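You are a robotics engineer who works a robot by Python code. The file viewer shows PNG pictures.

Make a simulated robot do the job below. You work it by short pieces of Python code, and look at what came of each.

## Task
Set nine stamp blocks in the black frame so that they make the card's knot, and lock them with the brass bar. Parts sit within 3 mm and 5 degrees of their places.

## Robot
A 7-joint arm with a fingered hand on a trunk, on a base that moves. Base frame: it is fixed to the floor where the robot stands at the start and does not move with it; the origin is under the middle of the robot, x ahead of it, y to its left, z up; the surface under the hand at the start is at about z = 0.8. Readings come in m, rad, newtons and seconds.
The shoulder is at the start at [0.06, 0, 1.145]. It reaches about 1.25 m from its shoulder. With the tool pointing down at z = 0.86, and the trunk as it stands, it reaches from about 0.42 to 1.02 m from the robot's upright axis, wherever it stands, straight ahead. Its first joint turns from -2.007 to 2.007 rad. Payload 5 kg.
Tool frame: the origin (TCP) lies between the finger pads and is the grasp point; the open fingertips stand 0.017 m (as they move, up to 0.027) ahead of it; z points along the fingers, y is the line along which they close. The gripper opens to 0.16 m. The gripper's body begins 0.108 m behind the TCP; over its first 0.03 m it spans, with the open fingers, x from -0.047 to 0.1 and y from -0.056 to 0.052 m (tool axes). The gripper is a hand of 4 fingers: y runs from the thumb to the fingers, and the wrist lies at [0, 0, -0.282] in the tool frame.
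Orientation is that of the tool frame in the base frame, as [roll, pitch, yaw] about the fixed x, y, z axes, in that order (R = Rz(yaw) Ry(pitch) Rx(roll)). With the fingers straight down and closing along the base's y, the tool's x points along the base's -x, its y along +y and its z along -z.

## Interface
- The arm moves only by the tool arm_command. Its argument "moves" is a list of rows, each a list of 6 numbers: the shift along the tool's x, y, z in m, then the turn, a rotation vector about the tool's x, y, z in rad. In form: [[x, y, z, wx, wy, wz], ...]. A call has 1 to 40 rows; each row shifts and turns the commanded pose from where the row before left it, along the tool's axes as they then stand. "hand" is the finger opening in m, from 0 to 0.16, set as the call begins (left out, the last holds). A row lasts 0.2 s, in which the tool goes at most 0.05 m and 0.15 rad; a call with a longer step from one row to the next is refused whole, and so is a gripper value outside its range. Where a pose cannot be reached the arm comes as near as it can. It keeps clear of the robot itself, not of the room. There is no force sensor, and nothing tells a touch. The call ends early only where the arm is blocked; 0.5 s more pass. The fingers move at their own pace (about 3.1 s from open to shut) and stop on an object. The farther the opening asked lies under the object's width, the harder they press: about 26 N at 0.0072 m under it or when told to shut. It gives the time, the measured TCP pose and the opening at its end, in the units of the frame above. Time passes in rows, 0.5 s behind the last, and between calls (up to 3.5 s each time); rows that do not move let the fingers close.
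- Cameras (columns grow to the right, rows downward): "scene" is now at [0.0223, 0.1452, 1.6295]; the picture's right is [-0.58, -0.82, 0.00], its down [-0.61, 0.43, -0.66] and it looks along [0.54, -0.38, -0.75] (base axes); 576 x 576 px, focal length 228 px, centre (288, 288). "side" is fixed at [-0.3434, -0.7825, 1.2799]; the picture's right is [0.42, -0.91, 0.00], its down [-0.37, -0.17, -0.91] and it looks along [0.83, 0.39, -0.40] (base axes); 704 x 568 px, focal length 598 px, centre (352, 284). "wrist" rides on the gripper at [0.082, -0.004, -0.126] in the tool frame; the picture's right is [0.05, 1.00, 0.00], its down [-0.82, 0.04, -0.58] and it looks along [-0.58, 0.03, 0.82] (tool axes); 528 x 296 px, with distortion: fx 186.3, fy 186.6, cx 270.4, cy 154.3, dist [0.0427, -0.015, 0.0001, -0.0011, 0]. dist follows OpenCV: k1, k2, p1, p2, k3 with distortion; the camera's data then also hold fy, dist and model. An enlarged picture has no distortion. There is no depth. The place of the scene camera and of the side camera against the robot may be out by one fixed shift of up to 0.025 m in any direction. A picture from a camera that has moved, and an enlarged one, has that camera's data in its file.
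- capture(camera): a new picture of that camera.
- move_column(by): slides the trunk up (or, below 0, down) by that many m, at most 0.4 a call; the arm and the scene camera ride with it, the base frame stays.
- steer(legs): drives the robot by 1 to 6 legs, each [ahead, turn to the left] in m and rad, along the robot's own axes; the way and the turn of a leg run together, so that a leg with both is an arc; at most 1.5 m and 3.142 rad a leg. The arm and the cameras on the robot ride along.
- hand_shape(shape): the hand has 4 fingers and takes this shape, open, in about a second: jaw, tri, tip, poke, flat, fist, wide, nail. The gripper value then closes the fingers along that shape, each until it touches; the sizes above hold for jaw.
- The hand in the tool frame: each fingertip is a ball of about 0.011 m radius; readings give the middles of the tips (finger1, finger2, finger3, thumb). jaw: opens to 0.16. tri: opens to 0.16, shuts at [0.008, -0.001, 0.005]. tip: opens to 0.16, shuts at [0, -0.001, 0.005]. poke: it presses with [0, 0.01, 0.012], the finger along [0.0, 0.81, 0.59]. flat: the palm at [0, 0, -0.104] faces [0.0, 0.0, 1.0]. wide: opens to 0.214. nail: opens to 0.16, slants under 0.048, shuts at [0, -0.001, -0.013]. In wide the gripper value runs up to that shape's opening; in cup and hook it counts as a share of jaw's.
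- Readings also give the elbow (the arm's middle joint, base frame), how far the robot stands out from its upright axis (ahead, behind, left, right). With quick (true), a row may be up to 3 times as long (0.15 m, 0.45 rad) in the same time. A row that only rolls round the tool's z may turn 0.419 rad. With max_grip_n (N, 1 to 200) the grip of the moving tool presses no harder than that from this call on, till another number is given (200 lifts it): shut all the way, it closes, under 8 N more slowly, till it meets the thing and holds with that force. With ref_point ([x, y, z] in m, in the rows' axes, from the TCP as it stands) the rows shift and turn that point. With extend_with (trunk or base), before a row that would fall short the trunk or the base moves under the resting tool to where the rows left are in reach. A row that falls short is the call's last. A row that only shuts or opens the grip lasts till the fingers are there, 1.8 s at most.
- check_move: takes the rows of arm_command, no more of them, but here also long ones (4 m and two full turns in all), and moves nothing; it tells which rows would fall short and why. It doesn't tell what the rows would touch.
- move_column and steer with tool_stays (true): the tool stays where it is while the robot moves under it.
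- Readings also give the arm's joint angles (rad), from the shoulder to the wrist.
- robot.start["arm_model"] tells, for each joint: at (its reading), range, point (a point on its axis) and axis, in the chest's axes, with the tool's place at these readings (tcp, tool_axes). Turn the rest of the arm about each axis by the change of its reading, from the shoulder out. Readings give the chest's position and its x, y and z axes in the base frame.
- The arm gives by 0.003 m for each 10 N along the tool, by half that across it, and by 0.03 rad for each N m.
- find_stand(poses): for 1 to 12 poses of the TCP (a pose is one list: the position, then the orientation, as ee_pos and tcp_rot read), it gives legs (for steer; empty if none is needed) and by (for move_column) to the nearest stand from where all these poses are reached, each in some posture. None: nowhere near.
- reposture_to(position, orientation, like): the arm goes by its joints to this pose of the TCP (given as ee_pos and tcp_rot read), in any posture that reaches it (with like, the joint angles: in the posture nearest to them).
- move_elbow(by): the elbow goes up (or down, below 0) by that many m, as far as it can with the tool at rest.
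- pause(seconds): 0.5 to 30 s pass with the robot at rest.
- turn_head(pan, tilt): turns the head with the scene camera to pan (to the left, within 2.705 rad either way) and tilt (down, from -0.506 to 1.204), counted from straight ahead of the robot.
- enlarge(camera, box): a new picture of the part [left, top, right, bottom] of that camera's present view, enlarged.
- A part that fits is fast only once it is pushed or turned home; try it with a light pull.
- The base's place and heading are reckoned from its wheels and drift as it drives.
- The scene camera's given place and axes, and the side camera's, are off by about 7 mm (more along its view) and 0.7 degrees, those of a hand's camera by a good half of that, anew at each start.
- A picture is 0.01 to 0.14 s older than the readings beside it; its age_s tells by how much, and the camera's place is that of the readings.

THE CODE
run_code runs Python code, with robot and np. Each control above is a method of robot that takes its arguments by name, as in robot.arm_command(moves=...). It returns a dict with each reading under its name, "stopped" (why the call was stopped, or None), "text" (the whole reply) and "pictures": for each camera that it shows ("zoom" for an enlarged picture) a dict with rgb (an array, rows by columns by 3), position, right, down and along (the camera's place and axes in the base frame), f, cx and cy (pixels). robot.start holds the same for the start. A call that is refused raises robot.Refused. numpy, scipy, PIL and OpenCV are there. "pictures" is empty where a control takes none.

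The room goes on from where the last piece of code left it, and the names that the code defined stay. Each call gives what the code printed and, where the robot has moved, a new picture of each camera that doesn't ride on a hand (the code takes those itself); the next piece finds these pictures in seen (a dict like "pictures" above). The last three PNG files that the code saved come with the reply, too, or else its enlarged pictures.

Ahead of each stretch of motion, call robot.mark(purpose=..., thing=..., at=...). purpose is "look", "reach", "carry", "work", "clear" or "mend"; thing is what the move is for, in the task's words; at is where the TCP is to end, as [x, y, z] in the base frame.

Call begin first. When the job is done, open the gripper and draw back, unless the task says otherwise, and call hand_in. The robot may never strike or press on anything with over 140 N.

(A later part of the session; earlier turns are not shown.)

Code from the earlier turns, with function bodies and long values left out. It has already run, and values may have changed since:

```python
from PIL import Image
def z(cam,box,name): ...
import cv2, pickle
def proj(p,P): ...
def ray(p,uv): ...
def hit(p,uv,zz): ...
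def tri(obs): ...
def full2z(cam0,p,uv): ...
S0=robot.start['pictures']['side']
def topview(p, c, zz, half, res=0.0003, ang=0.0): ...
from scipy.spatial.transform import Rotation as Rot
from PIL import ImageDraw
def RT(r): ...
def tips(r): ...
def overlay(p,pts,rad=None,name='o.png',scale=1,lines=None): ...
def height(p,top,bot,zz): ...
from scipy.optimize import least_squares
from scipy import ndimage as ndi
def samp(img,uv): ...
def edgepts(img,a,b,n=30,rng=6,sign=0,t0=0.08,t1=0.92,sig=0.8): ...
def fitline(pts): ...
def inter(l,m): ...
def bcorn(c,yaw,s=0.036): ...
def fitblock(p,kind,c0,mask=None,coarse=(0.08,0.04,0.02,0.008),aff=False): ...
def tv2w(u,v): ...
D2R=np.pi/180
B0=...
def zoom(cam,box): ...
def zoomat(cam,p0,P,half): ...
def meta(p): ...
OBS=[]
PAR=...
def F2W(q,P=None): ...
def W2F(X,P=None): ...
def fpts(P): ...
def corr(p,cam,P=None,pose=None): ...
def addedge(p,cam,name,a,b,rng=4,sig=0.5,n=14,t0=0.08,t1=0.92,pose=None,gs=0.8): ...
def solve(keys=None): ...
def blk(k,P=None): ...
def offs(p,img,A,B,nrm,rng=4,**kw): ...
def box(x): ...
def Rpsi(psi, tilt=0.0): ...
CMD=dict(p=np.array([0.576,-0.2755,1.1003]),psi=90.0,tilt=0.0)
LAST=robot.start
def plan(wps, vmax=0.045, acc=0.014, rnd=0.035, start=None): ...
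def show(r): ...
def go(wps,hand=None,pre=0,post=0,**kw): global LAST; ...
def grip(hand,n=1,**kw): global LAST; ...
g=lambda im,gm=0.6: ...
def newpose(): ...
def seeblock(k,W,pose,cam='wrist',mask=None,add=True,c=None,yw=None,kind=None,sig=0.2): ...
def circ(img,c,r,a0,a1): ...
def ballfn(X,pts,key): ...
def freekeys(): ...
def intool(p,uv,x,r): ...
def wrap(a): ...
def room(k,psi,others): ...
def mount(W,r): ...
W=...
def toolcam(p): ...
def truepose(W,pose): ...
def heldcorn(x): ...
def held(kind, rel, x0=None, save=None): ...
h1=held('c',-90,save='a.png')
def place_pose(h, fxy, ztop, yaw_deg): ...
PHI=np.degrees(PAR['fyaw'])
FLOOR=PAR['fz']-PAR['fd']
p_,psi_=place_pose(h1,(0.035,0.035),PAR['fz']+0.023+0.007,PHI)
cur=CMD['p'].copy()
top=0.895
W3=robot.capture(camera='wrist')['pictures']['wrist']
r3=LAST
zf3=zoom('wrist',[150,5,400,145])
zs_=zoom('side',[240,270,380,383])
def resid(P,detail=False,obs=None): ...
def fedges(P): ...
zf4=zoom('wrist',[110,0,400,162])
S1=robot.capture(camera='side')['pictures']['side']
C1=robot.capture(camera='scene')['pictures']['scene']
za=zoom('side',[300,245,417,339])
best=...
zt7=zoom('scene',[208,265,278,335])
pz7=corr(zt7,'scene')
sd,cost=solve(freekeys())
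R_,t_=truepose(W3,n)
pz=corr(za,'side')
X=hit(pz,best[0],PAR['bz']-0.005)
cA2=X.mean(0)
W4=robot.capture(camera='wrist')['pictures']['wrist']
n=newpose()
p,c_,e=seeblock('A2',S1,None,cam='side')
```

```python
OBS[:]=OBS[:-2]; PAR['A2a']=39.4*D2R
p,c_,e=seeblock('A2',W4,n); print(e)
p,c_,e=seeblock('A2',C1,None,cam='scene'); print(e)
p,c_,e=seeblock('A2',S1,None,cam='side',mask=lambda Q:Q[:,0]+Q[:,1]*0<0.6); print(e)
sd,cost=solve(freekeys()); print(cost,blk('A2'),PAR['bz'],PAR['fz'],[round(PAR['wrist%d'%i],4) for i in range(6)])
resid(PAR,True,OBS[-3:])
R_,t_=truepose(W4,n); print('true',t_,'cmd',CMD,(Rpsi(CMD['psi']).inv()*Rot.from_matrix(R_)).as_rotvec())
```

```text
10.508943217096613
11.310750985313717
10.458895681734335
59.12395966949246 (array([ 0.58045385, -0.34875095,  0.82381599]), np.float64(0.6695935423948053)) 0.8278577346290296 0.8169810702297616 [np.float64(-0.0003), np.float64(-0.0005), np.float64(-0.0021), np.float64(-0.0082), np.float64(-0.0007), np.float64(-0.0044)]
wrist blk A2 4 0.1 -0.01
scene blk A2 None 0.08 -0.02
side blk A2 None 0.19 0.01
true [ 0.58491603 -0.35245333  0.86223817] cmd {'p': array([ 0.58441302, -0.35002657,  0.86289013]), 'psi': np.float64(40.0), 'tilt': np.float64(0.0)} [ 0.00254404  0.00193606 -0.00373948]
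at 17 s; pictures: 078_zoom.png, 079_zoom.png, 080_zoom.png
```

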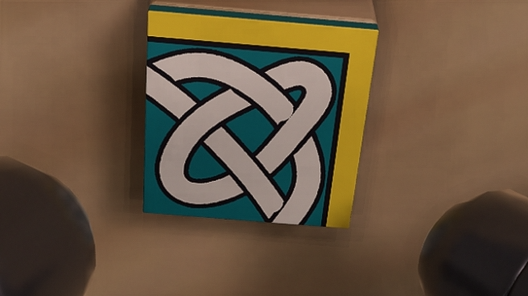

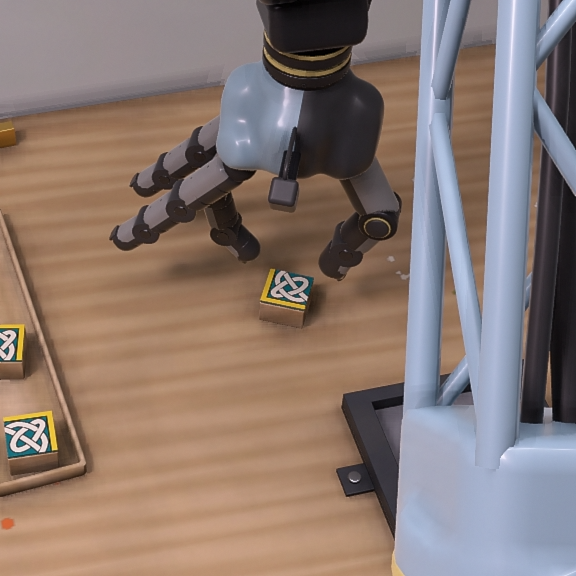

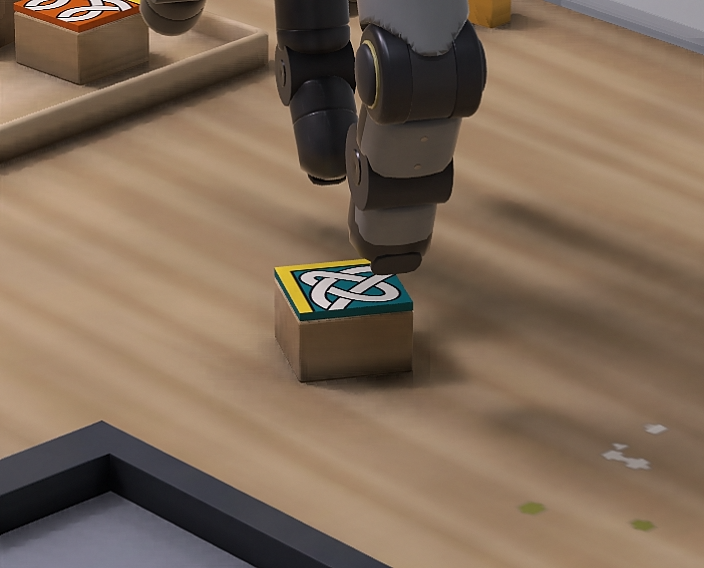

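```python
c,yw=blk('A2'); psi=np.degrees(yw); GZ=0.001
tgt=c+[0,0,GZ]+Rpsi(psi).apply([0,0.0005,0])-0.5*(t_-CMD['p'])
r=go([(tgt+[0,0,0.018],psi,0,0.014),(tgt,psi,0,0.01)],rnd=0.01)
h=held('c',0,save='a.png')
```

```text
4 rows t 18.6 stop None pos [ 0.5809 -0.3499  0.8261] err mm [ 0.3 -2.7  1. ] rot mrad [3. 3. 2.] w 0.0452 tips [-0.0005, 0.0328, 0.0059] [0.0005, -0.035, 0.0036] q [0.693, 0.735, 0.131, 1.901, -0.178, 0.52, -1.107] chest [-0.0002, -0.0006, 1.1445]
held: fit 10.6 res 0.11 centre mm [0.87 0.02 1.2 ] rot deg [-0.2  -0.2   0.16]
at 19 s; pictures: scene, side, a.png
```

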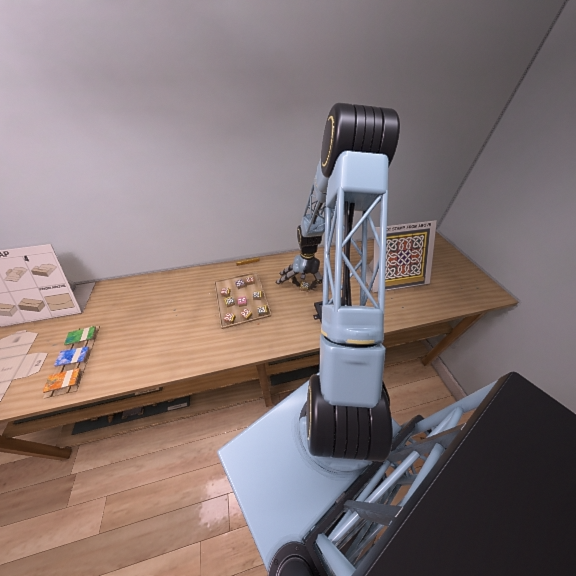

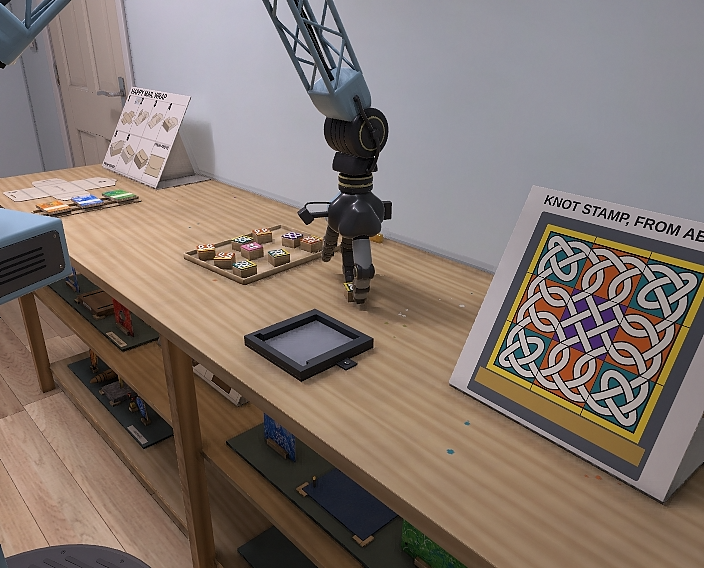

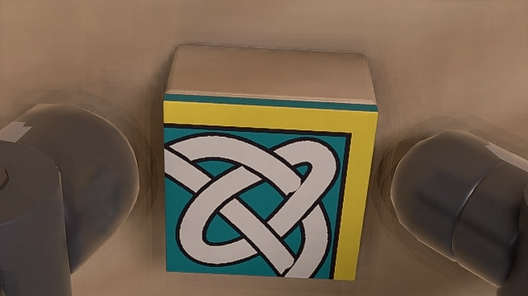

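```python
r=grip(0.0,max_grip_n=8)
h0=held('c',0,save='a.png')
zs_=zoom('side',[330,270,385,314]); Image.fromarray(g(zs_['rgb'])).save('b.png')
```

```text
t 20.1 stop None pos [ 0.5809 -0.3499  0.826 ] err mm [ 0.3 -2.7  0.9] rot mrad [3. 3. 2.] w 0.0319 tips [0.0, 0.0255, 0.0057] [-0.0002, -0.0281, 0.0043] q [0.693, 0.735, 0.131, 1.901, -0.178, 0.52, -1.107] chest [-0.0002, -0.0006, 1.1445]
held: fit 11.3 res 0.11 centre mm [0.97 0.42 0.42] rot deg [ 0.72 -0.22  0.04]
at 20 s; pictures: scene, side, a.png, b.png
```

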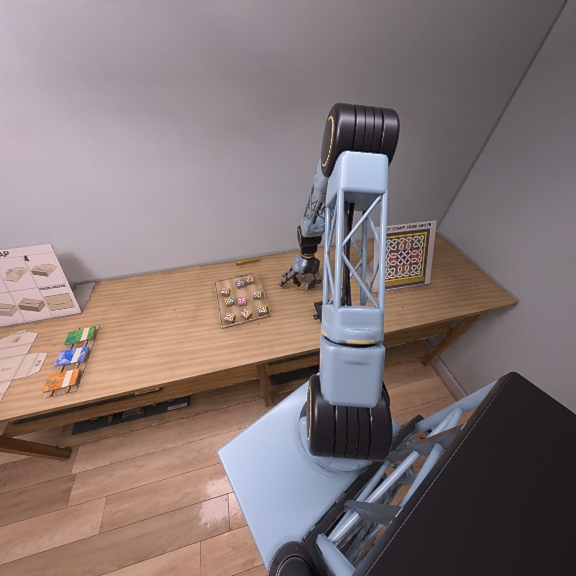

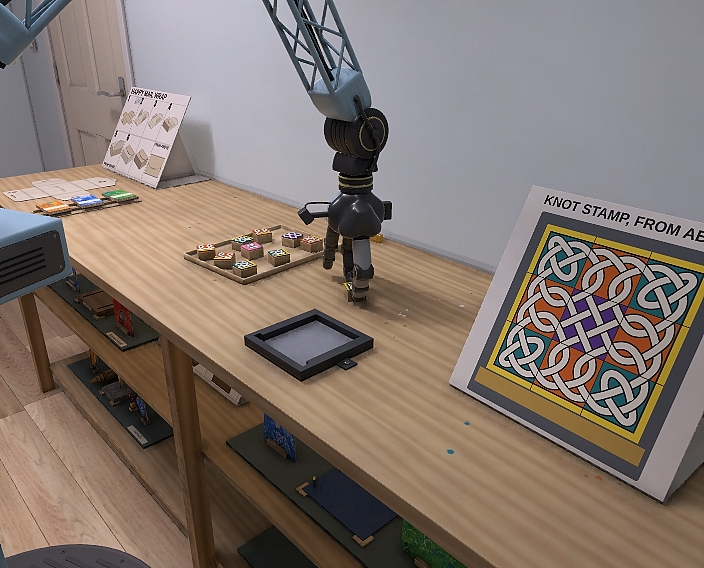

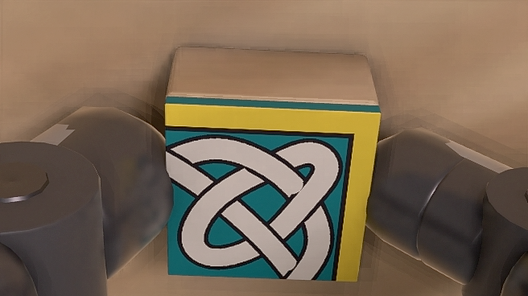

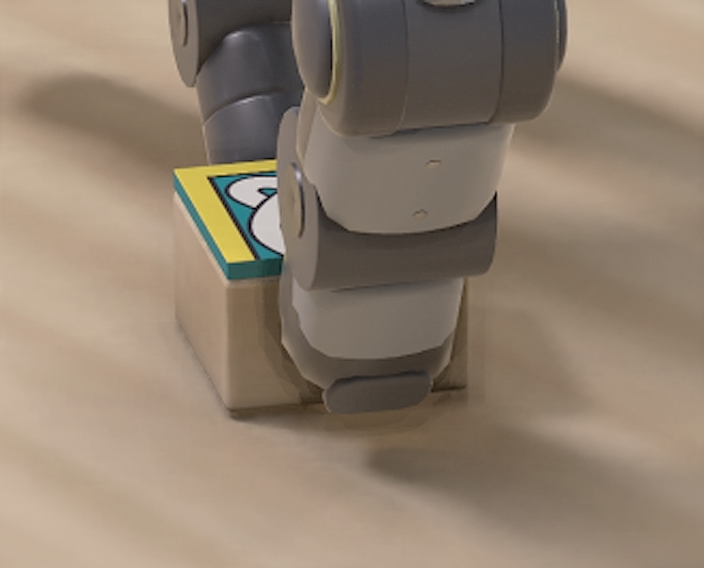

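```python
PHI=np.degrees(PAR['fyaw']); FLOOR=PAR['fz']-PAR['fd']; print(W2F(CMD['p']))
p_,psi_=place_pose(h0,(0.118,0.055),0.8238+0.018,PHI); print(p_,psi_)
robot.mark(purpose='carry',thing='teal corner stamp block',at=[float(x) for x in F2W([0.0365,0.0365,0.019])])
r=go([(CMD['p']+[0,0,0.012],CMD['psi'],0,0.012),(p_,psi_,0,0.04)],rnd=0.01)
h1=held('c',0,save='a.png')
```

```text
[0.17256833 0.08659621 0.0081609 ]
[ 0.51735362 -0.35643717  0.84222056] -22.302969285491372
12 rows t 22.8 stop None pos [ 0.5162 -0.358   0.8426] err mm [-1.2 -1.6  0.4] rot mrad [ 1. -0. -0.] w 0.0318 tips [0.0, 0.0255, 0.0057] [-0.0002, -0.0281, 0.0043] q [0.572, 0.651, -0.112, 2.032, 0.15, 0.469, -0.408] chest [-0.0003, -0.0007, 1.1445]
held: fit 7.8 res 0.09 centre mm [0.97 0.43 0.5 ] rot deg [ 0.88 -0.3   0.04]
at 23 s; pictures: scene, side, a.png
```

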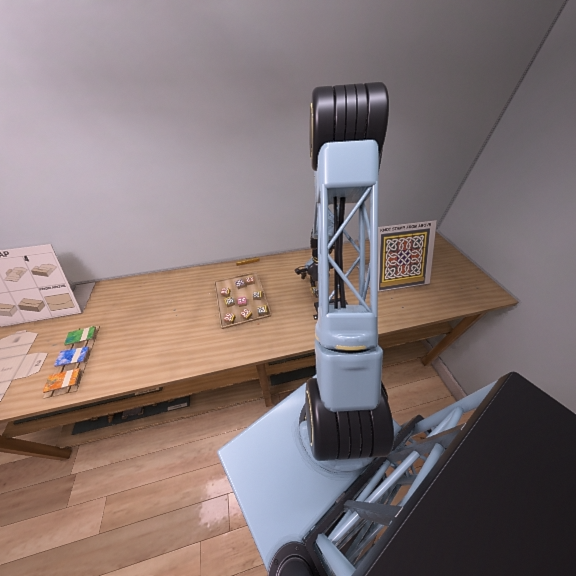

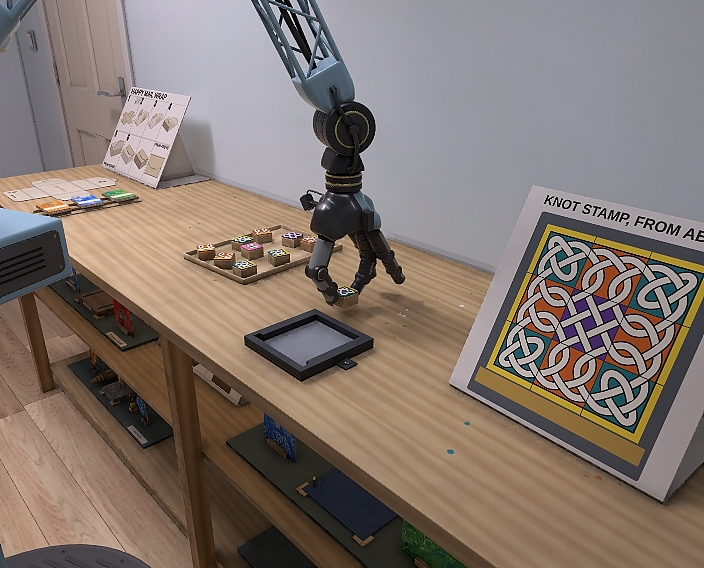

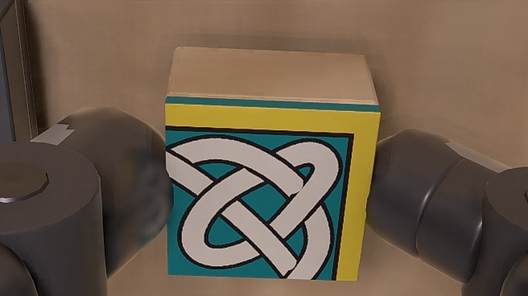

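```python
W5=robot.capture(camera='wrist')['pictures']['wrist']; r5=LAST
zw5=zoom('wrist',[175,100,365,207]); Image.fromarray(g(zw5['rgb'])).resize((1056,592),Image.BICUBIC).save('a.png')
zs5=zoom('side',[300,250,390,323]); Image.fromarray(g(zs5['rgb'])).save('b.png')
```

```text
at 23 s; pictures: a.png, b.png
```

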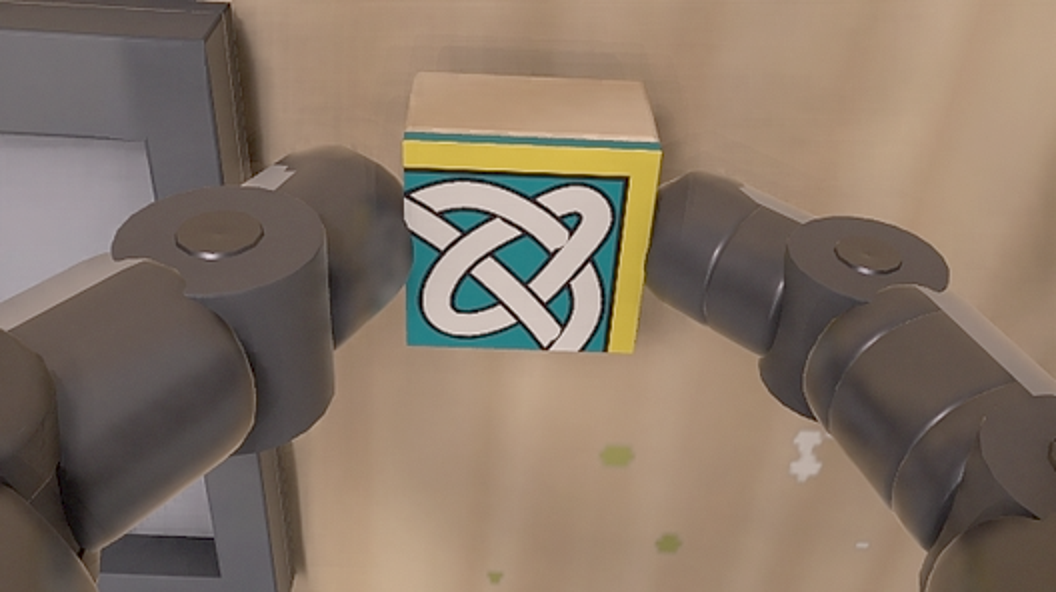

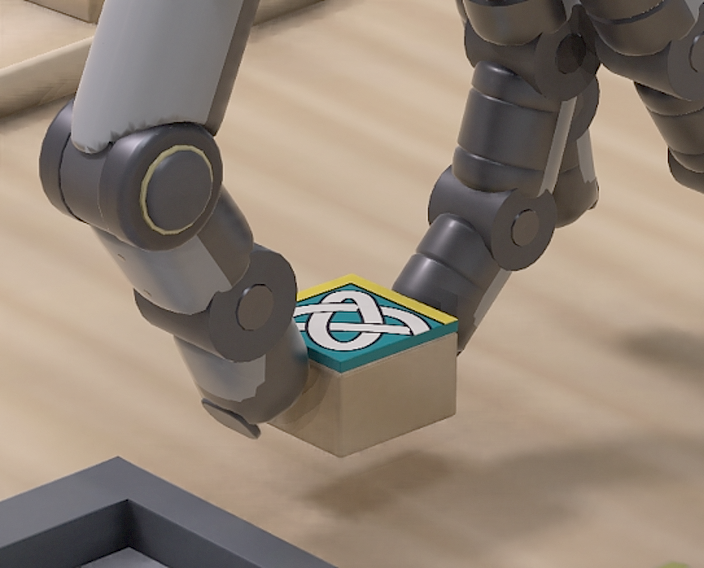

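```python
def rel_cam(p,R_,t_):
    q=dict(p); q['position']=(p['position']-t_)@R_
    for k in('right','down','along'): q[k]=p[k]@R_
    return q
# tool pose from the held block seen by the side camera + wrist
R_,t_=RT(r5); ps=rel_cam(corr(zs5,'side'),R_,t_); pw=toolcam(zw5)
c_,e=fitblock(zs5,'c',proj(ps,heldcorn(h1)),mask=lambda Q:Q[:,1]-Q[:,0]<0.45,aff=True); d=(c_-proj(ps,heldcorn(h1))).mean(0); print(e,d)
ps['cx']+=d[0]; ps['cy']+=d[1]
for nm,a,b in(('thumb',(219,232),(256,307)),('finger',(868,252),(526,228))):
    s=least_squares(lambda x:np.r_[proj(pw,x)-np.array(a)/2,proj(ps,x*[-1,1,1])-b],[0.015,-0.04 if nm=='thumb' else 0.04,-0.02],x_scale=1e-3); print(nm,(s.x*1000).round(1),s.fun.round(1))
for x in(-0.005,-0.007):
    for uv in((258,437),(205,402)):
        dd=ray(ps,np.array(uv,float)); xx=x if uv[0]>250 else -x; print(uv,((ps['position']+dd*(xx-ps['position'][0])/dd[0])*1000).round(1))
```

```text
11.872816651554722 [0.30316246 0.6167422 ]
thumb [ 13.7 -38.5 -18. ] [-1.2  2.4  1.8  1.5]
finger [ 11.7  44.6 -12.2] [-1.5  1.6  1.9  0.5]
(258, 437) [ -5.  -31.5  18.1]
(205, 402) [  5.  -38.2  10.9]
(258, 437) [ -7.  -33.2  16.8]
(205, 402) [  7.  -36.5  12.1]
at 23 s; pictures: none, as the robot has not moved
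```

```python
def Rp(v): return Rot.from_euler('xyz',[180+v[2],-v[1],v[0]+90],degrees=True)   # v = psi, tilt, roll
def toang(R,near):
    e=R.as_euler('xyz',degrees=True); return np.array([near+wrap(e[2]-90-near),-e[1],wrap(e[0]-180)])
CMD=dict(p=CMD['p'],a=np.array([CMD['psi'],0.,0.]))
def plan(wps,vmax=0.036,acc=0.012,rnd=0.03):
    Q=[np.r_[CMD['p'],CMD['a']]]+[np.r_[w[0],w[1]] for w in wps]; caps=[w[2] or vmax for w in wps]
    S=[Q[0]];V=[caps[0]]
    def seg(a,b,c,cap0,cap1):
        for t in np.linspace(0,1,61)[1:]:
            S.append((1-t)**2*a+2*t*(1-t)*b+t*t*c); V.append(cap0+(cap1-cap0)*t)
    cur=Q[0]
    for i in range(1,len(Q)):
        if i<len(Q)-1:
            rr=wps[i-1][3] if len(wps[i-1])>3 else rnd
            l0=np.linalg.norm((Q[i]-Q[i-1])[:3]);l1=np.linalg.norm((Q[i+1]-Q[i])[:3])
            a=Q[i]+(Q[i-1]-Q[i])*min(0.5,rr/max(l0,1e-9)); c=Q[i]+(Q[i+1]-Q[i])*min(0.5,rr/max(l1,1e-9))
            seg(cur,(cur+a)/2,a,caps[i-1],caps[i-1]); seg(a,Q[i],c,caps[i-1],caps[i]); cur=c
        else: seg(cur,(cur+Q[i])/2,Q[i],caps[i-1],caps[i-1])
    S=np.array(S);V=np.array(V); d=np.diff(S,axis=0)
    ds=np.maximum(np.linalg.norm(d[:,:3],axis=1),np.linalg.norm(d[:,3:],axis=1)*D2R*vmax/0.135)+1e-9
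    v=V.copy(); v[0]=min(0.002,V[0]); v[-1]=min(0.001,V[-1])
    for i in range(len(ds)): v[i+1]=min(v[i+1],np.sqrt(v[i]**2+2*acc*ds[i]))
    for i in range(len(ds))[::-1]: v[i]=min(v[i],np.sqrt(v[i+1]**2+2*acc*ds[i]))
    t=np.r_[0,np.cumsum(ds/((v[1:]+v[:-1])/2))]; n=max(1,int(np.ceil(t[-1])))
    tt=np.linspace(0,t[-1],n+1); Z=np.stack([np.interp(tt,t,S[:,k]) for k in range(6)],1)
    rows=[[float(x) for x in np.r_[Rp(a[3:]).inv().apply(b[:3]-a[:3]),(Rp(a[3:]).inv()*Rp(b[3:])).as_rotvec()]] for a,b in zip(Z[:-1],Z[1:])]
    return rows,Z
def show(r):
    R,t=RT(r); e=(Rp(CMD['a']).inv()*Rot.from_matrix(R)).as_rotvec()
    print('t',r['clock'],'stop',r['stopped'],'pos',t,'err mm',((t-CMD['p'])*1000).round(1),'rot mrad',(e*1000).round(0),'w',r['grip_width'],'tips',r['fingertips'][1],r['fingertips'][3],'q',r['joint angles'],'chest z',r['chest position'][2])
def go(wps,hand=None,pre=0,post=0,**kw):
    global LAST
    gk={k:kw.pop(k) for k in list(kw) if k=='max_grip_n'}
    rows,Z=plan(wps,**kw); rows=[[0.]*6]*pre+rows+[[0.]*6]*post
    if hand is not None: gk['hand']=hand
    r=robot.arm_command(moves=rows,**gk); CMD.update(p=Z[-1,:3].copy(),a=Z[-1,3:].copy()); LAST=r; print(len(rows),'rows',end=' '); show(r); return r
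BS=0.0355;BH=0.023
def seat(h,fxy,yaw_rel,out_rel,tau,dz,near):
    # tool pose: block of cell centre fxy leaning by tau (outer side, direction out_rel, up), its inner bottom edge dz over the floor
    phi=np.degrees(PAR['fyaw']); o=np.array([np.cos((phi+out_rel)*D2R),np.sin((phi+out_rel)*D2R),0])
    Rt_=Rot.from_rotvec(np.cross(o,[0,0,1])*tau*D2R); Rb=Rt_*Rot.from_euler('z',phi+yaw_rel,degrees=True)
    E=F2W([fxy[0],fxy[1],-PAR['fd']+dz])-o*BS/2; T=E+Rt_.apply(o*BS/2+[0,0,BH])
    Rtool=Rb*Rot.from_rotvec(h[3:]).inv(); return T-Rtool.apply(h[:3]),toang(Rtool,near)
def tocmd(p,a,Rtrue,ttrue):
    Rc=Rp(CMD['a']); D=Rc*Rot.from_matrix(Rtrue).inv(); return CMD['p']+(p-ttrue),toang(D*Rp(a),a[0])
HF=PAR['hl']-BS/2; HW=PAR['hw']-BS/2; print(HF,HW)
p_,a_=seat(h1,(HF-0.002,HW-0.002),0,0,10,0.012+0.005,-22); p_=p_+[0.001,0.0016,0]; print(p_,a_)
cur=CMD['p']
r=go([(np.r_[cur[:2]+0.15*(p_-cur)[:2],p_[2]+0.004],CMD['a']+0.15*(a_-CMD['a']),0.02),(p_,a_,0.025)],rnd=0.012,post=1)
W6=robot.capture(camera='wrist')['pictures']['wrist']; r6=LAST
h2=held('c',0)
overlay(corr({**W6,'rgb':g(W6['rgb'])},'wrist'),[],name='a.png',scale=2,lines=[F2W(np.linspace(*np.array(e),12)) for e in fedges(PAR).values()])
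```

```text
0.03672708181488055 0.03689118204835409
[ 0.42966029 -0.34012907  0.84815803] [-22.2507854    0.28353734 -10.88489152]
7 rows t 24.5 stop None pos [ 0.4302 -0.3407  0.8483] err mm [ 0.5 -0.6  0.1] rot mrad [ 3.  1. -2.] w 0.0318 tips [0.0, 0.0255, 0.0057] [-0.0002, -0.0281, 0.0043] q [0.888, 0.525, 0.112, 2.342, 0.213, 0.11, -0.62] chest z 1.1445
held: fit 10.8 res 0.09 centre mm [0.97 0.42 0.53] rot deg [ 0.92 -0.22  0.04]
at 25 s; pictures: scene, side, a.png
```

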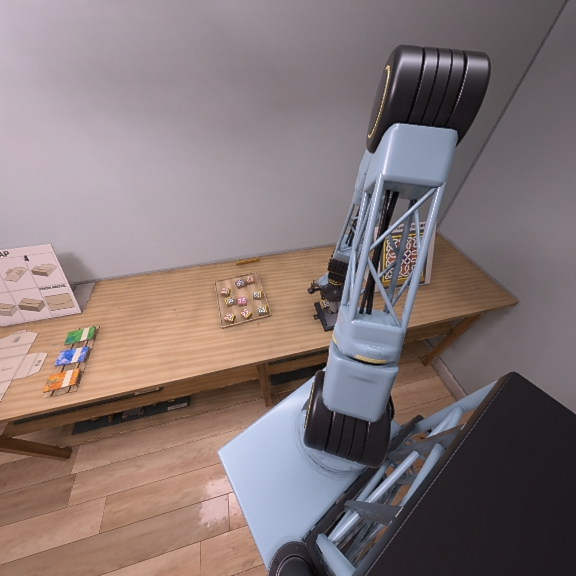

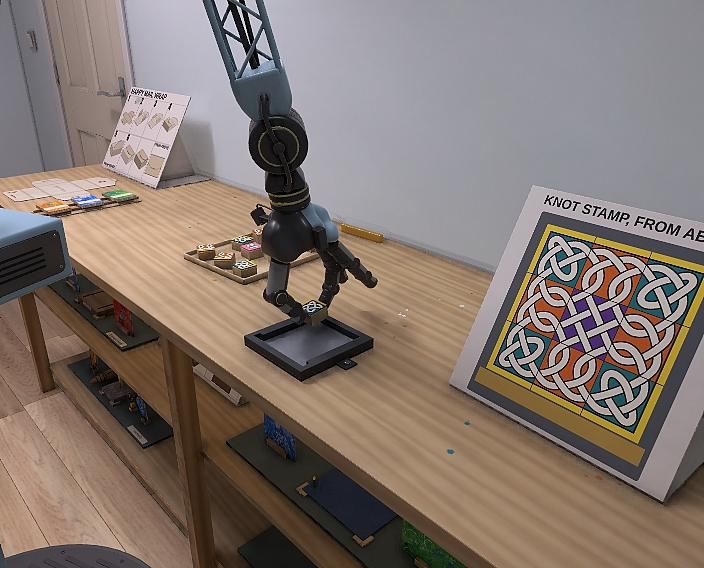

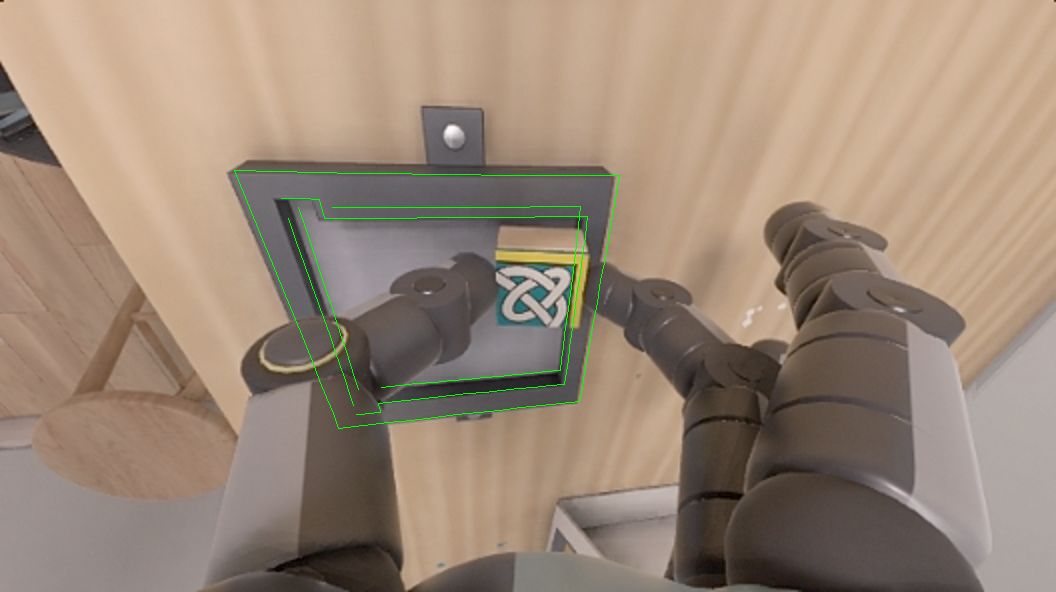

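```python
HM=np.zeros((296,528),'u1')
for poly in ([(200,592),(235,430),(240,370),(270,335),(310,313),(345,315),(390,295),(390,280),(420,265),(450,262),(470,250),(497,262),(497,305),(472,320),(470,350),(440,365),(388,410),(396,445),(405,552),(408,592)],
  [(495,222),(587,224),(592,255),(582,332),(495,328)],
  [(588,265),(605,258),(645,277),(690,285),(695,305),(730,338),(765,337),(780,335),(790,290),(762,235),(790,198),(830,200),(890,235),(890,275),(968,310),(965,400),(995,560),(980,592),(678,592),(676,480),(682,400),(640,352),(622,335),(588,312)],
  [(405,592),(470,550),(560,548),(640,570),(690,592)]):
    cv2.fillPoly(HM,[(np.array(poly)/2).astype('i4')],1)
HM=cv2.dilate(HM,np.ones((7,7),'u1'))
PLACED=[]
def occl(pc,skip=None,base=None):
    M=(HM if base is None else base).copy()
    for k in PLACED:
        if k==skip: continue
        c,yw=blk(k); C=bcorn(c,yw,0.0355); uv=proj(pc,np.vstack([C,C-[0,0,BH]])); m=np.zeros_like(M)
        cv2.fillConvexPoly(m,cv2.convexHull(np.clip(uv,-2000,2000).astype('i4')),1); M|=cv2.dilate(m,np.ones((5,5),'u1'))
    return M
def vis(M,uv):
    u=np.round(uv).astype(int); ok=(u[:,0]>3)&(u[:,0]<M.shape[1]-4)&(u[:,1]>3)&(u[:,1]<M.shape[0]-4)
    out=np.zeros(len(u),bool); out[ok]=M[u[ok,1],u[ok,0]]==0; return out
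def qkeys(n): return ['q%d_%d'%(n,i) for i in range(6)]
def solve_sub(keys,obs):
    x0=np.array([PAR[k] for k in keys])
    def f(x): P=dict(PAR); P.update(zip(keys,x)); return resid(P,obs=obs)
    s=least_squares(f,x0,loss='soft_l1',x_scale=0.001,max_nfev=40); PAR.update(zip(keys,s.x)); return np.linalg.pinv(s.jac.T@s.jac)
def seeframe(W,n,save='a.png',base=None,extra=[]):
    pc=corr(W,'wrist',pose=n); M=occl(pc,base=base); cam=W2F(pc['position']); P=PAR
    names=['oF','oN','oL','oR','iF','iL','iR','iN']+[k for k,ok in dict(bF=cam[0]<P['hl']-0.03,bN=cam[0]>-P['hl']+0.02,bL=cam[1]<P['hw']-0.03,bR=cam[1]>-P['hw']+0.03).items() if ok]
    FE=fedges(P); X={k:F2W(np.linspace(*np.array(FE[k]),42)[2:-2]) for k in names}
    X={k:v[vis(M,proj(pc,v))] for k,v in X.items()}; X={k:v for k,v in X.items() if len(v)>=3}
    uv=proj(pc,np.vstack(list(X.values()))); lo=np.maximum(uv.min(0)-12,0); hi=np.minimum(uv.max(0)+12,[528,296])
    p=zoom('wrist',[lo[0],lo[1],hi[0],hi[1]]); img=np.sqrt(p['rgb'].astype(float)*255); zf_=p['f']/W['f']
    sm=ndi.gaussian_filter(img,(1.2,1.2,0)); gx=np.gradient(sm,axis=1); gy=np.gradient(sm,axis=0)
    pz=corr(p,'wrist',pose=n); XX=np.vstack(list(X.values())); NN=[]
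    for k,v in X.items():
        a,b=proj(pz,F2W(FE[k])); d=(b-a)/np.linalg.norm(b-a); NN+=[[-d[1],d[0]]]*len(v)
    NN=np.array(NN)
    def score(s):
        u=proj(pz,XX-s); return -np.minimum(np.linalg.norm(samp(gx,u)*NN[:,:1]+samp(gy,u)*NN[:,1:],axis=1),12).mean()
    if not extra:
        gs=np.arange(-0.003,0.0031,0.0005); best=min(((score(np.array([a,b,c])),a,b,c) for a in gs for b in gs for c in(-0.0015,0,0.0015)))
        for i in range(3): PAR['q%d_%d'%(n,i)]+=best[1+i]
    else: solve_sub(qkeys(n),extra)
    for it,rng in enumerate((2.5,2.0,1.5)):
        pz=corr(p,'wrist',pose=n); obs=[]; mp=meta(p)
        for k,v in X.items():
            u=proj(pz,v); a,b=proj(pz,F2W(FE[k])); d=(b-a)/np.linalg.norm(b-a)
            pts=np.vstack([edgepts(img,c-d,c+d,1,rng,t0=.5,t1=.5) for c in u]); pts=pts[pts[:,2]>5]
            if len(pts)>=max(3,0.5*len(u)): obs.append(dict(cam='wrist',p=mp,t='edge',k=k,uv=pts[:,:2],sig=0.25*np.sqrt(max(1,12/len(pts))),pose=n))
        cov=solve_sub(qkeys(n),obs+extra)
    pz=corr(p,'wrist',pose=n); rep=[]
    for o in obs:
        a,b=proj(pz,F2W(FE[o['k']])); d=(b-a)/np.linalg.norm(b-a); r_=(o['uv']-a)@np.array([-d[1],d[0]]); rep.append('%s:%d/%.2f'%(o['k'],len(r_),r_.mean()))
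    print('zoom %.1f'%zf_,' '.join(rep),'q',[round(PAR[k]*1000,1) for k in qkeys(n)])
    if save:
        im=Image.fromarray(g(p['rgb'],0.7)).resize((1056,592),Image.BICUBIC); d=ImageDraw.Draw(im)
        for k,v in X.items():
            for u in proj(pz,v)*2: d.ellipse([u[0]-1,u[1]-1,u[0]+1,u[1]+1],fill=(0,255,0))
        im.save(save)
    OBS.extend(obs); return obs
def heldworld(h,R_,t_): return heldcorn(h)@R_.T+t_
def report(h,R_,t_):
    C=heldworld(h,R_,t_); up=np.cross(C[1]-C[0],C[3]-C[0]); up=up/np.linalg.norm(up)*np.sign(up[2])
    Bt=W2F(C-up*BH)+[0,0,PAR['fd']]; print('bottom corners in frame (mm; z over floor)',(Bt*1000).round(1).tolist()); return Bt
def sidecheck(h,kind,R_,t_,mask=None,save=None):
    C=heldworld(h,R_,t_); p=zoomat('side',{**corr(S0,'side'),'rgb':S0['rgb']},C.mean(0),58.7); pc=corr(p,'side')
    c_,e=fitblock(p,kind,proj(pc,C),mask=mask,aff=True,coarse=(0.04,0.02,0.008)); d=(c_-proj(pc,C)).mean(0)*((C.mean(0)-pc['position'])@pc['along'])/pc['f']
    print('side check: fit',round(e,1),'off (right, down) mm',(d*1000).round(2))
    if save: Image.fromarray(g(p['rgb'],0.7)).save(save)
    return p,c_,e
n6=newpose(); ob=seeframe(W6,n6); R_,t_=truepose(W6,n6); print('true-cmd',((t_-CMD['p'])*1000).round(1)); report(h2,R_,t_); sidecheck(h2,'c',R_,t_,save='b.png');
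```

```text
zoom 2.0 oF:25/-0.05 oN:16/-0.10 oL:38/-0.49 oR:30/-0.00 iF:12/-0.19 iL:25/0.83 iR:32/0.25 iN:14/0.27 bF:8/0.03 bN:17/0.01 bR:29/-0.12 q [np.float64(2.3), np.float64(-0.2), np.float64(-1.0), np.float64(-1.5), np.float64(-0.1), np.float64(-1.5)]
true-cmd [-1.2 -0.9 -0.9]
bottom corners in frame (mm; z over floor) [[51.3, 53.3, 22.1], [51.4, 17.7, 22.1], [16.4, 17.6, 16.1], [16.3, 53.2, 16.1]]
side check: fit 23.9 off (right, down) mm [ 0.11 -0.1 ]
at 25 s; pictures: a.png, b.png
```

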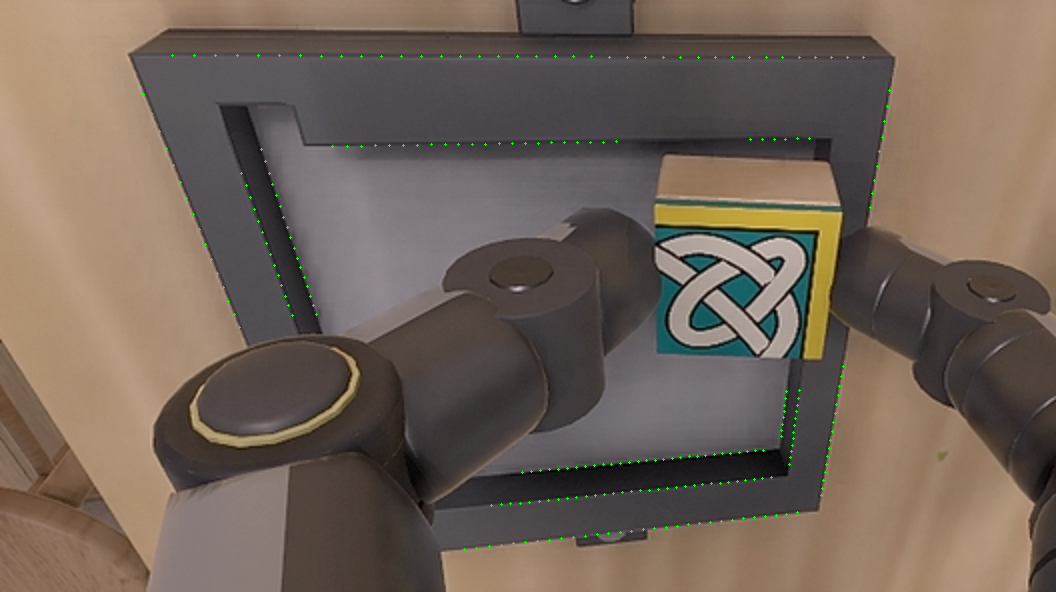

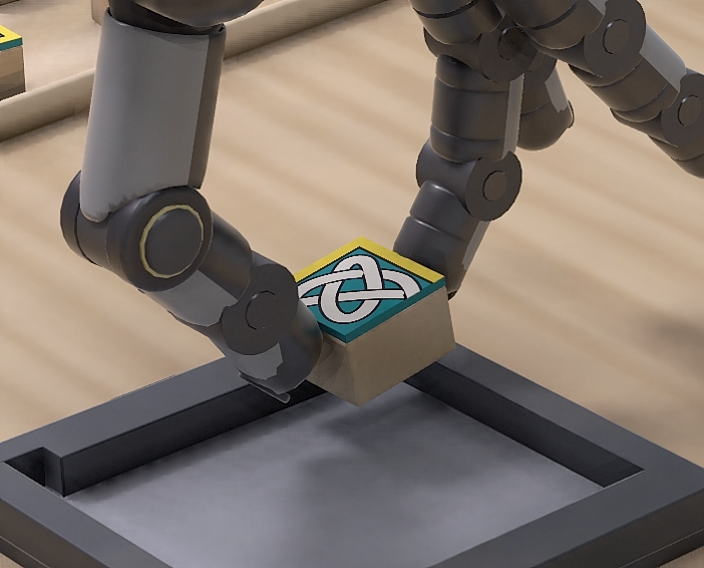

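```python
def nails(p,a):
    q=W2F(p+Rp(a).apply([[0,0.0255,0.019],[0,-0.032,0.018]]))+[0,0,PAR['fd']]; return (q*1000).round(1).tolist()
p1,a1=seat(h2,(HF-0.0013,HW-0.0012),0,0,10,0.005,-22); p2,a2=seat(h2,(HF-0.001,HW-0.0002),0,0,10,0.0005,-22); print(nails(p2,a2))
w1=tocmd(p1,a1,R_,t_); w2=tocmd(p2,a2,R_,t_)
r=go([(*w1,0.007),(*w2,0.003)],rnd=0.002)
def look(kind,rel,save='a.png',side='b.png',smask=None):
    global W,R_,t_,h,npose
    W=robot.capture(camera='wrist')['pictures']['wrist']; h=held(kind,rel); npose=newpose()
    ex=[]
    for k in PLACED:
        pc=corr(W,'wrist'); C=bcorn(*blk(k),PAR['bs']); M=occl(pc,skip=k) if False else HM
        def mask(Q): return vis(M,proj(pc,C[0]+Q[:,:1]*(C[1]-C[0])+Q[:,1:]*(C[3]-C[0])))
        gq=np.stack(np.meshgrid(*[np.linspace(.03,.97,12)]*2),-1).reshape(-1,2)
        if mask(gq).mean()>0.8:
            p,c_,e=seeblock(k,W,npose,mask=mask,add=False)
            if e<22: ex.append(dict(cam='wrist',p=meta(p),t='blk',k=k,uv=c_,sig=0.5,pose=npose))
    seeframe(W,npose,save=save,extra=ex); OBS.extend(ex)
    if ex: print('blocks used',[(o['k'],np.abs(proj(corr(o['p'],'wrist',pose=npose),bcorn(*blk(o['k']),PAR['bs']))-o['uv']).max().round(1)) for o in ex])
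    R_,t_=truepose(W,npose); print('true-cmd',((t_-CMD['p'])*1000).round(1)); Bt=report(h,R_,t_)
    print('nails',nails(t_,toang(Rot.from_matrix(R_),CMD['a'][0])))
    if side: sidecheck(h,kind,R_,t_,save=side,mask=smask)
look('c',0)
```

```text
[[59.6, 35.8, 12.8], [2.9, 35.8, 2.9]]
4 rows t 25.7 stop None pos [ 0.4315 -0.3399  0.8319] err mm [-0.  -0.4 -0.7] rot mrad [ 3. -0. -5.] w 0.0318 tips [0.0, 0.0255, 0.0057] [-0.0002, -0.0281, 0.0043] q [0.899, 0.562, 0.126, 2.342, 0.213, 0.066, -0.621] chest z 1.1445
held: fit 10.7 res 0.1 centre mm [0.96 0.37 0.52] rot deg [ 0.83 -0.33  0.06]
zoom 2.0 oF:26/0.02 oN:14/-0.11 oL:38/-0.29 oR:29/-0.05 iF:18/-0.24 iL:21/0.56 iR:34/0.27 iN:10/0.19 bF:14/0.00 bN:12/0.11 bR:34/-0.09 q [np.float64(1.4), np.float64(-1.2), np.float64(-0.5), np.float64(-1.7), np.float64(0.7), np.float64(-0.6)]
true-cmd [-1.1 -1.1 -0.7]
bottom corners in frame (mm; z over floor) [[53.1, 54.3, 6.8], [53.2, 18.8, 7.0], [18.2, 18.6, 0.7], [18.1, 54.2, 0.6]]
nails [[59.8, 35.8, 13.1], [3.2, 35.5, 3.1]]
side check: fit 23.8 off (right, down) mm [ 0.12 -0.24]
at 26 s; pictures: scene, side, a.png, b.png
```

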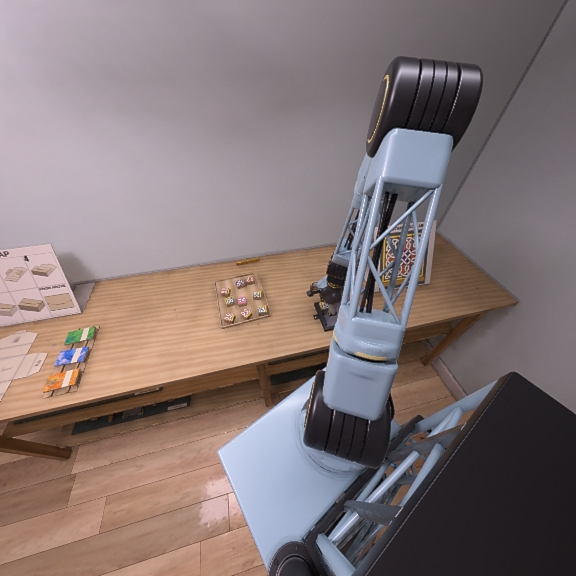

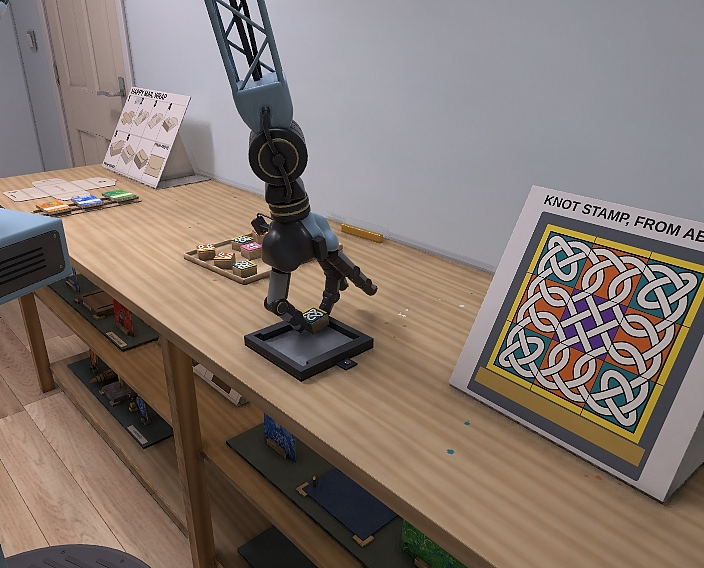

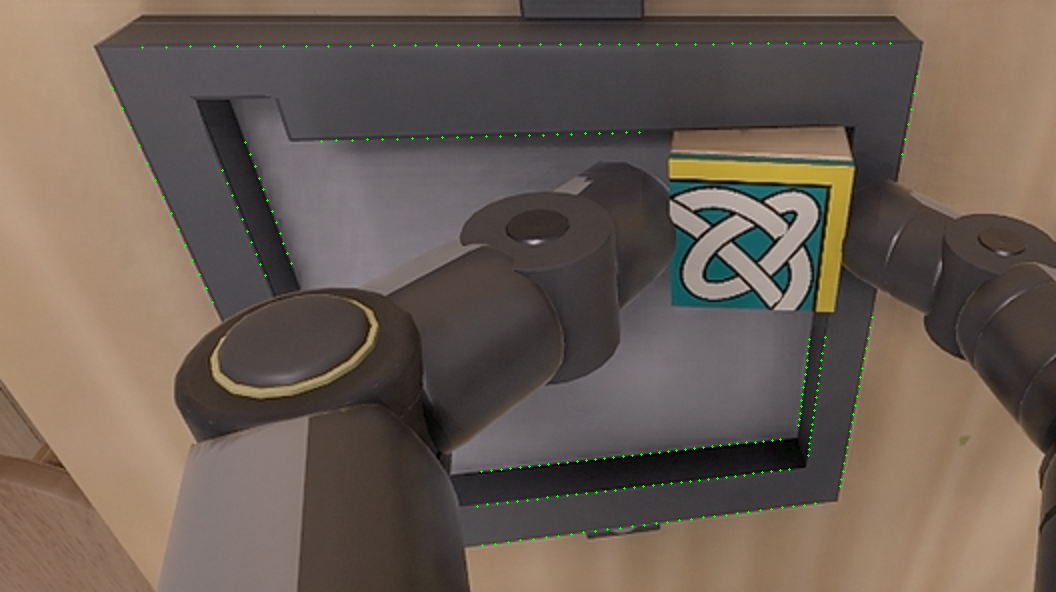

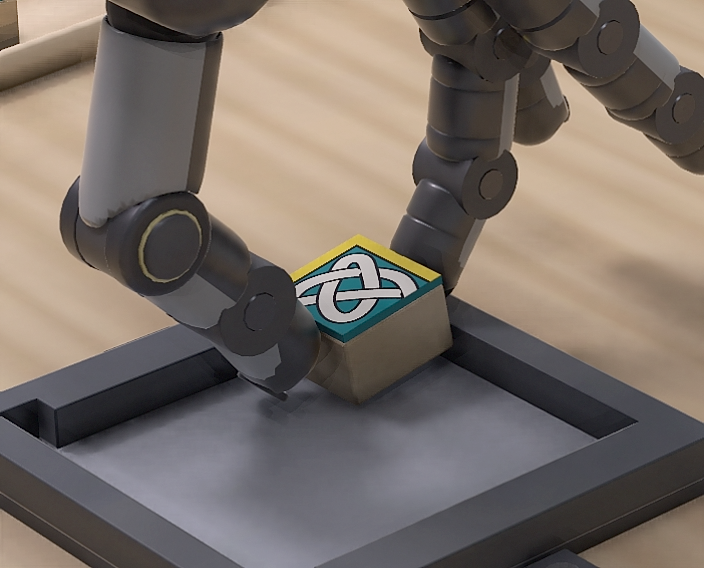

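```python
def leave_to(k,psi,hand=0.044,up=0.03,hov=0.036,nudge=None,roll=0):
    c,yw=blk(k); p0=CMD['p'].copy(); a0=CMD['a'].copy(); tg=c+[0,0,hov]; a1=np.array([psi,0,roll]); top=max(p0[2]+up+0.012,tg[2]+0.012)
    wps=[]
    if nudge is not None: wps.append((p0+nudge,a0,0.005,0.0005)); p0=p0+nudge
    wps+=[(np.r_[p0[:2],top],a0+(a1-a0)*0.0,0.02,0.018),(np.r_[p0[:2]+0.8*(tg-p0)[:2],top],a0+(a1-a0)*0.85,None,0.05),(tg,a1,None)]
    return go(wps,hand=hand,pre=3,post=1,vmax=0.046,acc=0.014)
def newplaced(k,fxy,yaw_rel):
    X=F2W([fxy[0],fxy[1],BH-PAR['fd']]); PAR.update({k+'x':X[0],k+'y':X[1],k+'z':X[2],k+'a':PAR['fyaw']+yaw_rel*D2R}); PLACED.append(k)
def survey(keys=None,save='s.png'):
    p=zoom('side',[251,290,369,385]); pc=corr(p,'side'); out={}
    for k in keys or PLACED:
        zt=PAR['fz']-PAR['fd']+BH
        c_,e=fitblock(p,B0[k[0]][0],proj(pc,bcorn(*blk(k),PAR['bs'])),aff=True,coarse=(0.05,0.025,0.01)); X=hit(pc,c_,zt)
        U=(X[0]+X[1]-X[2]-X[3]);V=(X[0]+X[3]-X[1]-X[2]); U=U+np.array([V[1],-V[0],0]); yw=np.arctan2(U[1],U[0]); c=X.mean(0)
        print(k,'fit',round(e,1),'frame mm',(W2F(c)[:2]*1000).round(2),'yaw',round(wrap(np.degrees(yw-PAR['fyaw'])),2))
        if e<25: PAR.update({k+'x':c[0],k+'y':c[1],k+'z':zt,k+'a':yw})
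    Image.fromarray(g(p['rgb'],0.8)).save(save)
robot.mark(purpose='reach',thing='teal corner stamp block',at=[float(x) for x in blk('F')[0]])
r=leave_to('F',np.degrees(blk('F')[1])+90)
newplaced('A3',(0.0358,0.0365),0); survey()
W=robot.capture(camera='wrist')['pictures']['wrist']; Image.fromarray(W['rgb']).resize((1056,592),Image.BICUBIC).save('a.png')
```

```text
15 rows t 30.0 stop None pos [ 0.5751 -0.107   0.864 ] err mm [-0.3  0.3  0.1] rot mrad [-3. -3. -7.] w 0.0434 tips [0.0001, 0.0329, 0.0073] [0.0002, -0.0327, 0.0046] q [0.202, 0.548, -0.002, 2.171, -0.003, 0.421, 0.243] chest z 1.144
A3 fit 7.1 frame mm [33.91 37.96] yaw -0.01
at 30 s; pictures: scene, side, s.png, a.png
```

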